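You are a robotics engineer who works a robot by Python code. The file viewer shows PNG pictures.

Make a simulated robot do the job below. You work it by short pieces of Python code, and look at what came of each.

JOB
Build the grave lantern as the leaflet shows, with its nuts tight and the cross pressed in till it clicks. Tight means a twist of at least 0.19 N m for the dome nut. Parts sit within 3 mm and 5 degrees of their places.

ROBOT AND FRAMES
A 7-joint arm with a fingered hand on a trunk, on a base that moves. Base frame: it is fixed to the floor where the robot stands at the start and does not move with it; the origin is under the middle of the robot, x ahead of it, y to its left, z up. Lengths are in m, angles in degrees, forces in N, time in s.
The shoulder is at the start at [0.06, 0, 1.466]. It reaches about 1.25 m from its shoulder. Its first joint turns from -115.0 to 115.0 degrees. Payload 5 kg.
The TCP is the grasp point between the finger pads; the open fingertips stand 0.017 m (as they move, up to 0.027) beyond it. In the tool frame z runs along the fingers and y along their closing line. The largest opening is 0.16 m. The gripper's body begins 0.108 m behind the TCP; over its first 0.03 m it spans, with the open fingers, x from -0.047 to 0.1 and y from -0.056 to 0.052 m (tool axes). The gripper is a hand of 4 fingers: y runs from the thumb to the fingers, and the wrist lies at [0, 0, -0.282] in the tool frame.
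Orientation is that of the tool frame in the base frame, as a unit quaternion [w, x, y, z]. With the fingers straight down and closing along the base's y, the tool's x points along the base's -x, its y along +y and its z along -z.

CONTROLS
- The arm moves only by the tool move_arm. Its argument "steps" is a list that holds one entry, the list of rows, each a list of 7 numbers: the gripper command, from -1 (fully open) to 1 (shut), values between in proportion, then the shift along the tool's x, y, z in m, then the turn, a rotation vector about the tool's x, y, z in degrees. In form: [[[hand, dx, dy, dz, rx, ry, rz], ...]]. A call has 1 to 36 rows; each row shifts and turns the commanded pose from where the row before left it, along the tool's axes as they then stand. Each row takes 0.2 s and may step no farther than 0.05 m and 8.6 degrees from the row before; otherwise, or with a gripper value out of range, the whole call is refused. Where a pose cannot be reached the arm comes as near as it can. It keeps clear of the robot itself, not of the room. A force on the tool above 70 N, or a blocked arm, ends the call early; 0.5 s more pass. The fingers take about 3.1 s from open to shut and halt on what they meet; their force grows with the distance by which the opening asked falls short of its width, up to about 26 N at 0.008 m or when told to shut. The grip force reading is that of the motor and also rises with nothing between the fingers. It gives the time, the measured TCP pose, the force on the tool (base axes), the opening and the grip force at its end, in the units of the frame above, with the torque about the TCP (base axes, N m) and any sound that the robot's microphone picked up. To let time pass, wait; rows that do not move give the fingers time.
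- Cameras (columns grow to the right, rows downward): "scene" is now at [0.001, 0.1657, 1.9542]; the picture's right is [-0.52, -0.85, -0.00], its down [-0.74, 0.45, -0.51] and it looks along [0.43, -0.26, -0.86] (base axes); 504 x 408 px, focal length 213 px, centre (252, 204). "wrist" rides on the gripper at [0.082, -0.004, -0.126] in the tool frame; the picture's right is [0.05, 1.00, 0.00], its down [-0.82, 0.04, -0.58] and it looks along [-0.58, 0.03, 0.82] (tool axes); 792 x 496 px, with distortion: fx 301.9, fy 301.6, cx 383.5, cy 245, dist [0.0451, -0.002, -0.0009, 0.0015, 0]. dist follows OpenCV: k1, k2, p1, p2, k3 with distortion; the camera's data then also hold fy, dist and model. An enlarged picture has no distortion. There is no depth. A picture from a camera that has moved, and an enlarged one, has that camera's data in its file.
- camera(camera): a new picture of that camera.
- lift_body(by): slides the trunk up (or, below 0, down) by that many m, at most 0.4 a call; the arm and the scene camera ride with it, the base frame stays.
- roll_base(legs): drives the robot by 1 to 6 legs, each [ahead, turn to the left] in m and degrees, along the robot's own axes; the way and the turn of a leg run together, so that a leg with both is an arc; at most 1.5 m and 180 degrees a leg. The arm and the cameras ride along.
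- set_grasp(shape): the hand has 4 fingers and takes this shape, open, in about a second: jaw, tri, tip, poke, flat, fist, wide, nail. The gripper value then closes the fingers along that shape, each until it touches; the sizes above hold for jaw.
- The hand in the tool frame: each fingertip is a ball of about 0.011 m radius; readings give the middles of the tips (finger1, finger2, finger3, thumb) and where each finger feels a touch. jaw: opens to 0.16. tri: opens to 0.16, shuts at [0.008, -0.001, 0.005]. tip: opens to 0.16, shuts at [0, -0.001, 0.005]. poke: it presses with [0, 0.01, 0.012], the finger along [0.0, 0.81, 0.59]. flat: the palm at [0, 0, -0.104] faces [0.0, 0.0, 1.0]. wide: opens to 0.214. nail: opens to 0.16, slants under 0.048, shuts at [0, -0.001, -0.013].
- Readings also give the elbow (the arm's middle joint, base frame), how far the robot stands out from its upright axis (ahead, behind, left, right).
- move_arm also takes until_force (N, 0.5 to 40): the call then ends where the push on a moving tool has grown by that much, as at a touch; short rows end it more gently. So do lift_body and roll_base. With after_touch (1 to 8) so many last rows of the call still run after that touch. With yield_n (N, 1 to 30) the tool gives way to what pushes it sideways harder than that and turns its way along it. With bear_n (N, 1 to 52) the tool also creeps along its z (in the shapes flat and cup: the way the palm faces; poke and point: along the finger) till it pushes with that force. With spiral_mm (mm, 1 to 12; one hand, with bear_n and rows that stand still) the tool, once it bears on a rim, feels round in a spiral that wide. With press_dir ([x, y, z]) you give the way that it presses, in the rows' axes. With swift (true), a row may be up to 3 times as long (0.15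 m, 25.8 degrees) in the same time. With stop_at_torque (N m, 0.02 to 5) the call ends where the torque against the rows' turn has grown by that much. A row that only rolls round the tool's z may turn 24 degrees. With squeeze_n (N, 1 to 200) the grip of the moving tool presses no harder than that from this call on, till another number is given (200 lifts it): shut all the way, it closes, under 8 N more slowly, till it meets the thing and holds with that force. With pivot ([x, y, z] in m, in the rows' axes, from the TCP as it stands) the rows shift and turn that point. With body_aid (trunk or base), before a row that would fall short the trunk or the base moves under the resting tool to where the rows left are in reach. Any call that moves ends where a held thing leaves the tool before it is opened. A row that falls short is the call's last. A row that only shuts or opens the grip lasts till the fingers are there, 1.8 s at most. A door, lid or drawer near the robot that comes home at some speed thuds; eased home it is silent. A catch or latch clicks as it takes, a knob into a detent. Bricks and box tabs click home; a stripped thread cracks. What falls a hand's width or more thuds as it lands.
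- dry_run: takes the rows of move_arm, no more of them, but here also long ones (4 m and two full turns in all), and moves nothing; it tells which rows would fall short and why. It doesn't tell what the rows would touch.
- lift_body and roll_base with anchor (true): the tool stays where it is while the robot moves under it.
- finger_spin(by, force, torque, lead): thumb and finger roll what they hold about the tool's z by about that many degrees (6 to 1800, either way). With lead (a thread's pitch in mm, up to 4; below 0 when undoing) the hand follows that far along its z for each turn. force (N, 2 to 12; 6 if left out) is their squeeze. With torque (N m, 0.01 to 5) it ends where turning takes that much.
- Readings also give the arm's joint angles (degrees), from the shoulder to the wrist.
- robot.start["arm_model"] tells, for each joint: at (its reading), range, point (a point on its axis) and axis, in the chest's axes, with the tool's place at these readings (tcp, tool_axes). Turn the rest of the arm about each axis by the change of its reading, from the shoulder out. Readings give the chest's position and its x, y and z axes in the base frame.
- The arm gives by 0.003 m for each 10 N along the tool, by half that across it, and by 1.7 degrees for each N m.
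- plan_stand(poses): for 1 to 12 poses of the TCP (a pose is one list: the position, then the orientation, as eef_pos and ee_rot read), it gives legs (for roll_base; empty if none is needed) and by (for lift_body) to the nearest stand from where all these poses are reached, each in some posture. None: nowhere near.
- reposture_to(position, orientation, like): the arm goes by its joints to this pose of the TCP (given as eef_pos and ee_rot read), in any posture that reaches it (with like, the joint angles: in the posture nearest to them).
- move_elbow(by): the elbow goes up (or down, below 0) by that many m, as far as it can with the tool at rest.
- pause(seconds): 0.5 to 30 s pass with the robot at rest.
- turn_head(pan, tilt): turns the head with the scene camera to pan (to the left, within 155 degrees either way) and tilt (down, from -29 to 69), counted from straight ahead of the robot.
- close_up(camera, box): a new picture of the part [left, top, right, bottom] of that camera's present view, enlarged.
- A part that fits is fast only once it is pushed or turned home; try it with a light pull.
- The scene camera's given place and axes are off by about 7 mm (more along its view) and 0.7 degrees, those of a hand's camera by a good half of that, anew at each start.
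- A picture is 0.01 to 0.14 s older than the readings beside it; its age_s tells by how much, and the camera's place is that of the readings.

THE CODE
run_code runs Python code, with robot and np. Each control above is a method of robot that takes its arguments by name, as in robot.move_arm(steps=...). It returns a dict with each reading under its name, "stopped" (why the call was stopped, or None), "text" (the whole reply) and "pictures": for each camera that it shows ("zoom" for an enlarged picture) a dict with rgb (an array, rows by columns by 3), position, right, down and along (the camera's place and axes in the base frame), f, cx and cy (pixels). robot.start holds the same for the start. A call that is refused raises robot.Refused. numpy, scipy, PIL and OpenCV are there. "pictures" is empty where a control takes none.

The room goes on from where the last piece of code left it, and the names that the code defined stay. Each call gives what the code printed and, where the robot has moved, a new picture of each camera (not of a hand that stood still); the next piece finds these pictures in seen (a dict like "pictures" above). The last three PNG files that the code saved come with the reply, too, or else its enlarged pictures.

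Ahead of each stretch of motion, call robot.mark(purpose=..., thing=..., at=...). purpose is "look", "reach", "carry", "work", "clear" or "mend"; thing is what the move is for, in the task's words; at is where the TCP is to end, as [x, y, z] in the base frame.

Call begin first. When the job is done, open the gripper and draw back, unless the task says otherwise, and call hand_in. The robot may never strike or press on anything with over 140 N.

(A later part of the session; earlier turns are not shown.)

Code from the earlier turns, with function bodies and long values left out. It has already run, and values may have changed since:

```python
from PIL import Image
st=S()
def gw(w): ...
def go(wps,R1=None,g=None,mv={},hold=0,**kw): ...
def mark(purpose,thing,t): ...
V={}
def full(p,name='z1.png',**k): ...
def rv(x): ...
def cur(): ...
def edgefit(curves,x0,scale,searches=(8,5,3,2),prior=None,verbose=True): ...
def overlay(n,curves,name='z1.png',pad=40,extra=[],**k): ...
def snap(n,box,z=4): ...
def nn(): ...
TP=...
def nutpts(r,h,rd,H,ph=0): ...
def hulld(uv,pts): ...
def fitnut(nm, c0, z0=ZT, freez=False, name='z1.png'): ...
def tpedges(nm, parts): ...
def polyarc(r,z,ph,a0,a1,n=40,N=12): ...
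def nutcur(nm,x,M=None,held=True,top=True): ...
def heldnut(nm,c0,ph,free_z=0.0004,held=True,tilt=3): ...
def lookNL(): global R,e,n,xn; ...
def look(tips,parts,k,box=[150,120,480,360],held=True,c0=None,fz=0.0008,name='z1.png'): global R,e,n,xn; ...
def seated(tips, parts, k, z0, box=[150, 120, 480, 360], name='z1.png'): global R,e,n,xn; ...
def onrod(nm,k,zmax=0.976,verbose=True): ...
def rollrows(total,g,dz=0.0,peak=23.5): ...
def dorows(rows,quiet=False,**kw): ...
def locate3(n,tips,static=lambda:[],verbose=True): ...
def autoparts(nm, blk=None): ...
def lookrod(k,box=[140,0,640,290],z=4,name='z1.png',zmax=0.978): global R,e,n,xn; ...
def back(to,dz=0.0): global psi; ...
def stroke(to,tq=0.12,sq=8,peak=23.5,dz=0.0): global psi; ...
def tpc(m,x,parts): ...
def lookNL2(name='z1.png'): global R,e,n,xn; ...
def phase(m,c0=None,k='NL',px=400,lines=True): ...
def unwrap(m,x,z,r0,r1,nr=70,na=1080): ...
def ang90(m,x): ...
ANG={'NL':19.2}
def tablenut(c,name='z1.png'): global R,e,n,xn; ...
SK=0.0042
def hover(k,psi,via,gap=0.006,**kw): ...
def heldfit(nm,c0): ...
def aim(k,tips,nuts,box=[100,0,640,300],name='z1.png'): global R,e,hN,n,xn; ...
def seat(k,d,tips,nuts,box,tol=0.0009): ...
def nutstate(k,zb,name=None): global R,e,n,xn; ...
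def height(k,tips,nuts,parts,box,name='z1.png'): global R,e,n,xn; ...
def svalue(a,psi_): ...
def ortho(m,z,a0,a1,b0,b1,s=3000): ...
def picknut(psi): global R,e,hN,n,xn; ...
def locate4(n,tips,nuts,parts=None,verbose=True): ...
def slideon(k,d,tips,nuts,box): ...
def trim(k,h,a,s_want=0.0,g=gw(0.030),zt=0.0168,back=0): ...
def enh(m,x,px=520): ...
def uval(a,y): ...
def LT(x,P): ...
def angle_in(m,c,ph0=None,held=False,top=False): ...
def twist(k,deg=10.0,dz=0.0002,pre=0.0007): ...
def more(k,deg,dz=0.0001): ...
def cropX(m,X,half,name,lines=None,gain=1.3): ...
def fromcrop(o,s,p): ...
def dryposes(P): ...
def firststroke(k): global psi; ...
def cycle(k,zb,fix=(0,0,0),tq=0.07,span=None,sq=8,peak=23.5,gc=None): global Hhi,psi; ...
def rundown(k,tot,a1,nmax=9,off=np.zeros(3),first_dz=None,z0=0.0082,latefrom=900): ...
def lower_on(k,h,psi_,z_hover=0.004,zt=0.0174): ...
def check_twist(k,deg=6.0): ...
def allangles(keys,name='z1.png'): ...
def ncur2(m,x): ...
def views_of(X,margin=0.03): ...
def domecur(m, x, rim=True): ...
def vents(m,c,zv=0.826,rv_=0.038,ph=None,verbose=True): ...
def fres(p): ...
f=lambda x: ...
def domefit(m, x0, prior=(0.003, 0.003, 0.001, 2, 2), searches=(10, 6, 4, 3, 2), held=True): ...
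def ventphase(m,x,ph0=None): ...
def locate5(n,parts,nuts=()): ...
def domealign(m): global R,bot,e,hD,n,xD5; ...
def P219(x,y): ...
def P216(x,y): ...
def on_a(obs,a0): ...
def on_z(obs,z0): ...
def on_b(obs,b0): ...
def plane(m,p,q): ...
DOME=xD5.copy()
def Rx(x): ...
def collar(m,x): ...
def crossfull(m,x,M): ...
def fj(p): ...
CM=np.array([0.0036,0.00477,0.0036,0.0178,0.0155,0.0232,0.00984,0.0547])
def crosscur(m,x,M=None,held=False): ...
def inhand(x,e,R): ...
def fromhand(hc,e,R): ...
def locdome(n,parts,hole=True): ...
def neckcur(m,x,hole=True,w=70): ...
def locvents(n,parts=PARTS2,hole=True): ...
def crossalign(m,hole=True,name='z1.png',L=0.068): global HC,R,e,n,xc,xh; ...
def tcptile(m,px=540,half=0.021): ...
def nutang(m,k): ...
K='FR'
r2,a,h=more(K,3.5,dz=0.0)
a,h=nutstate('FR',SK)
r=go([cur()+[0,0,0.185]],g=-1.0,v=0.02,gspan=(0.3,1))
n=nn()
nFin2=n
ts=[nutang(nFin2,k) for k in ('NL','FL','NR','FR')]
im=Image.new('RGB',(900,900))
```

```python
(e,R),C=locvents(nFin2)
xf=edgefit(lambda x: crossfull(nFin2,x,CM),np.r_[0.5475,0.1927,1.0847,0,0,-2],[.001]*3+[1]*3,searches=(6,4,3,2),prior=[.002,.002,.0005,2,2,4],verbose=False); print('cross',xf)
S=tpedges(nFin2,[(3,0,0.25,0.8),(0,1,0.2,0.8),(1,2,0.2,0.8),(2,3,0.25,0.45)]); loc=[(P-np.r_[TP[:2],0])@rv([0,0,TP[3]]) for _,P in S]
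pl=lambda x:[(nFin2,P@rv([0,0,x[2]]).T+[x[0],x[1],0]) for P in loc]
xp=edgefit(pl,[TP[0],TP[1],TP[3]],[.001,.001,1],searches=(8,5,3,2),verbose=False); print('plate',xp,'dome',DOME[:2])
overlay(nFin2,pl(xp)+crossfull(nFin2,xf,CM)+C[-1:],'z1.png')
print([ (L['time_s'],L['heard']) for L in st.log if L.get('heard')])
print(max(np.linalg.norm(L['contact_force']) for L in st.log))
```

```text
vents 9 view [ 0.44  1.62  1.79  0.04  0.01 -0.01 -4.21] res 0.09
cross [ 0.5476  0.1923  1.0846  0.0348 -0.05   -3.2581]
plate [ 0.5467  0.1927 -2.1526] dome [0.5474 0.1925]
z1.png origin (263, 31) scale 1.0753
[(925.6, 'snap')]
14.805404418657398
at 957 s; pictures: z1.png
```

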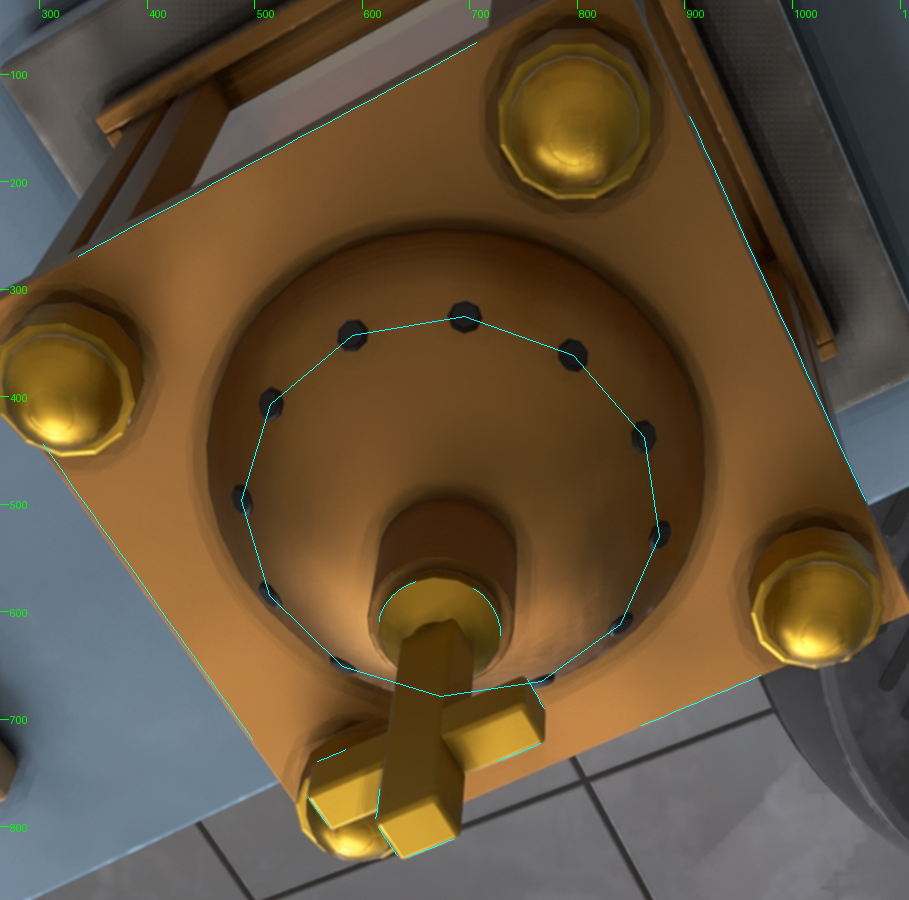

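Request:
hand_in()

```text
Handed in.
```

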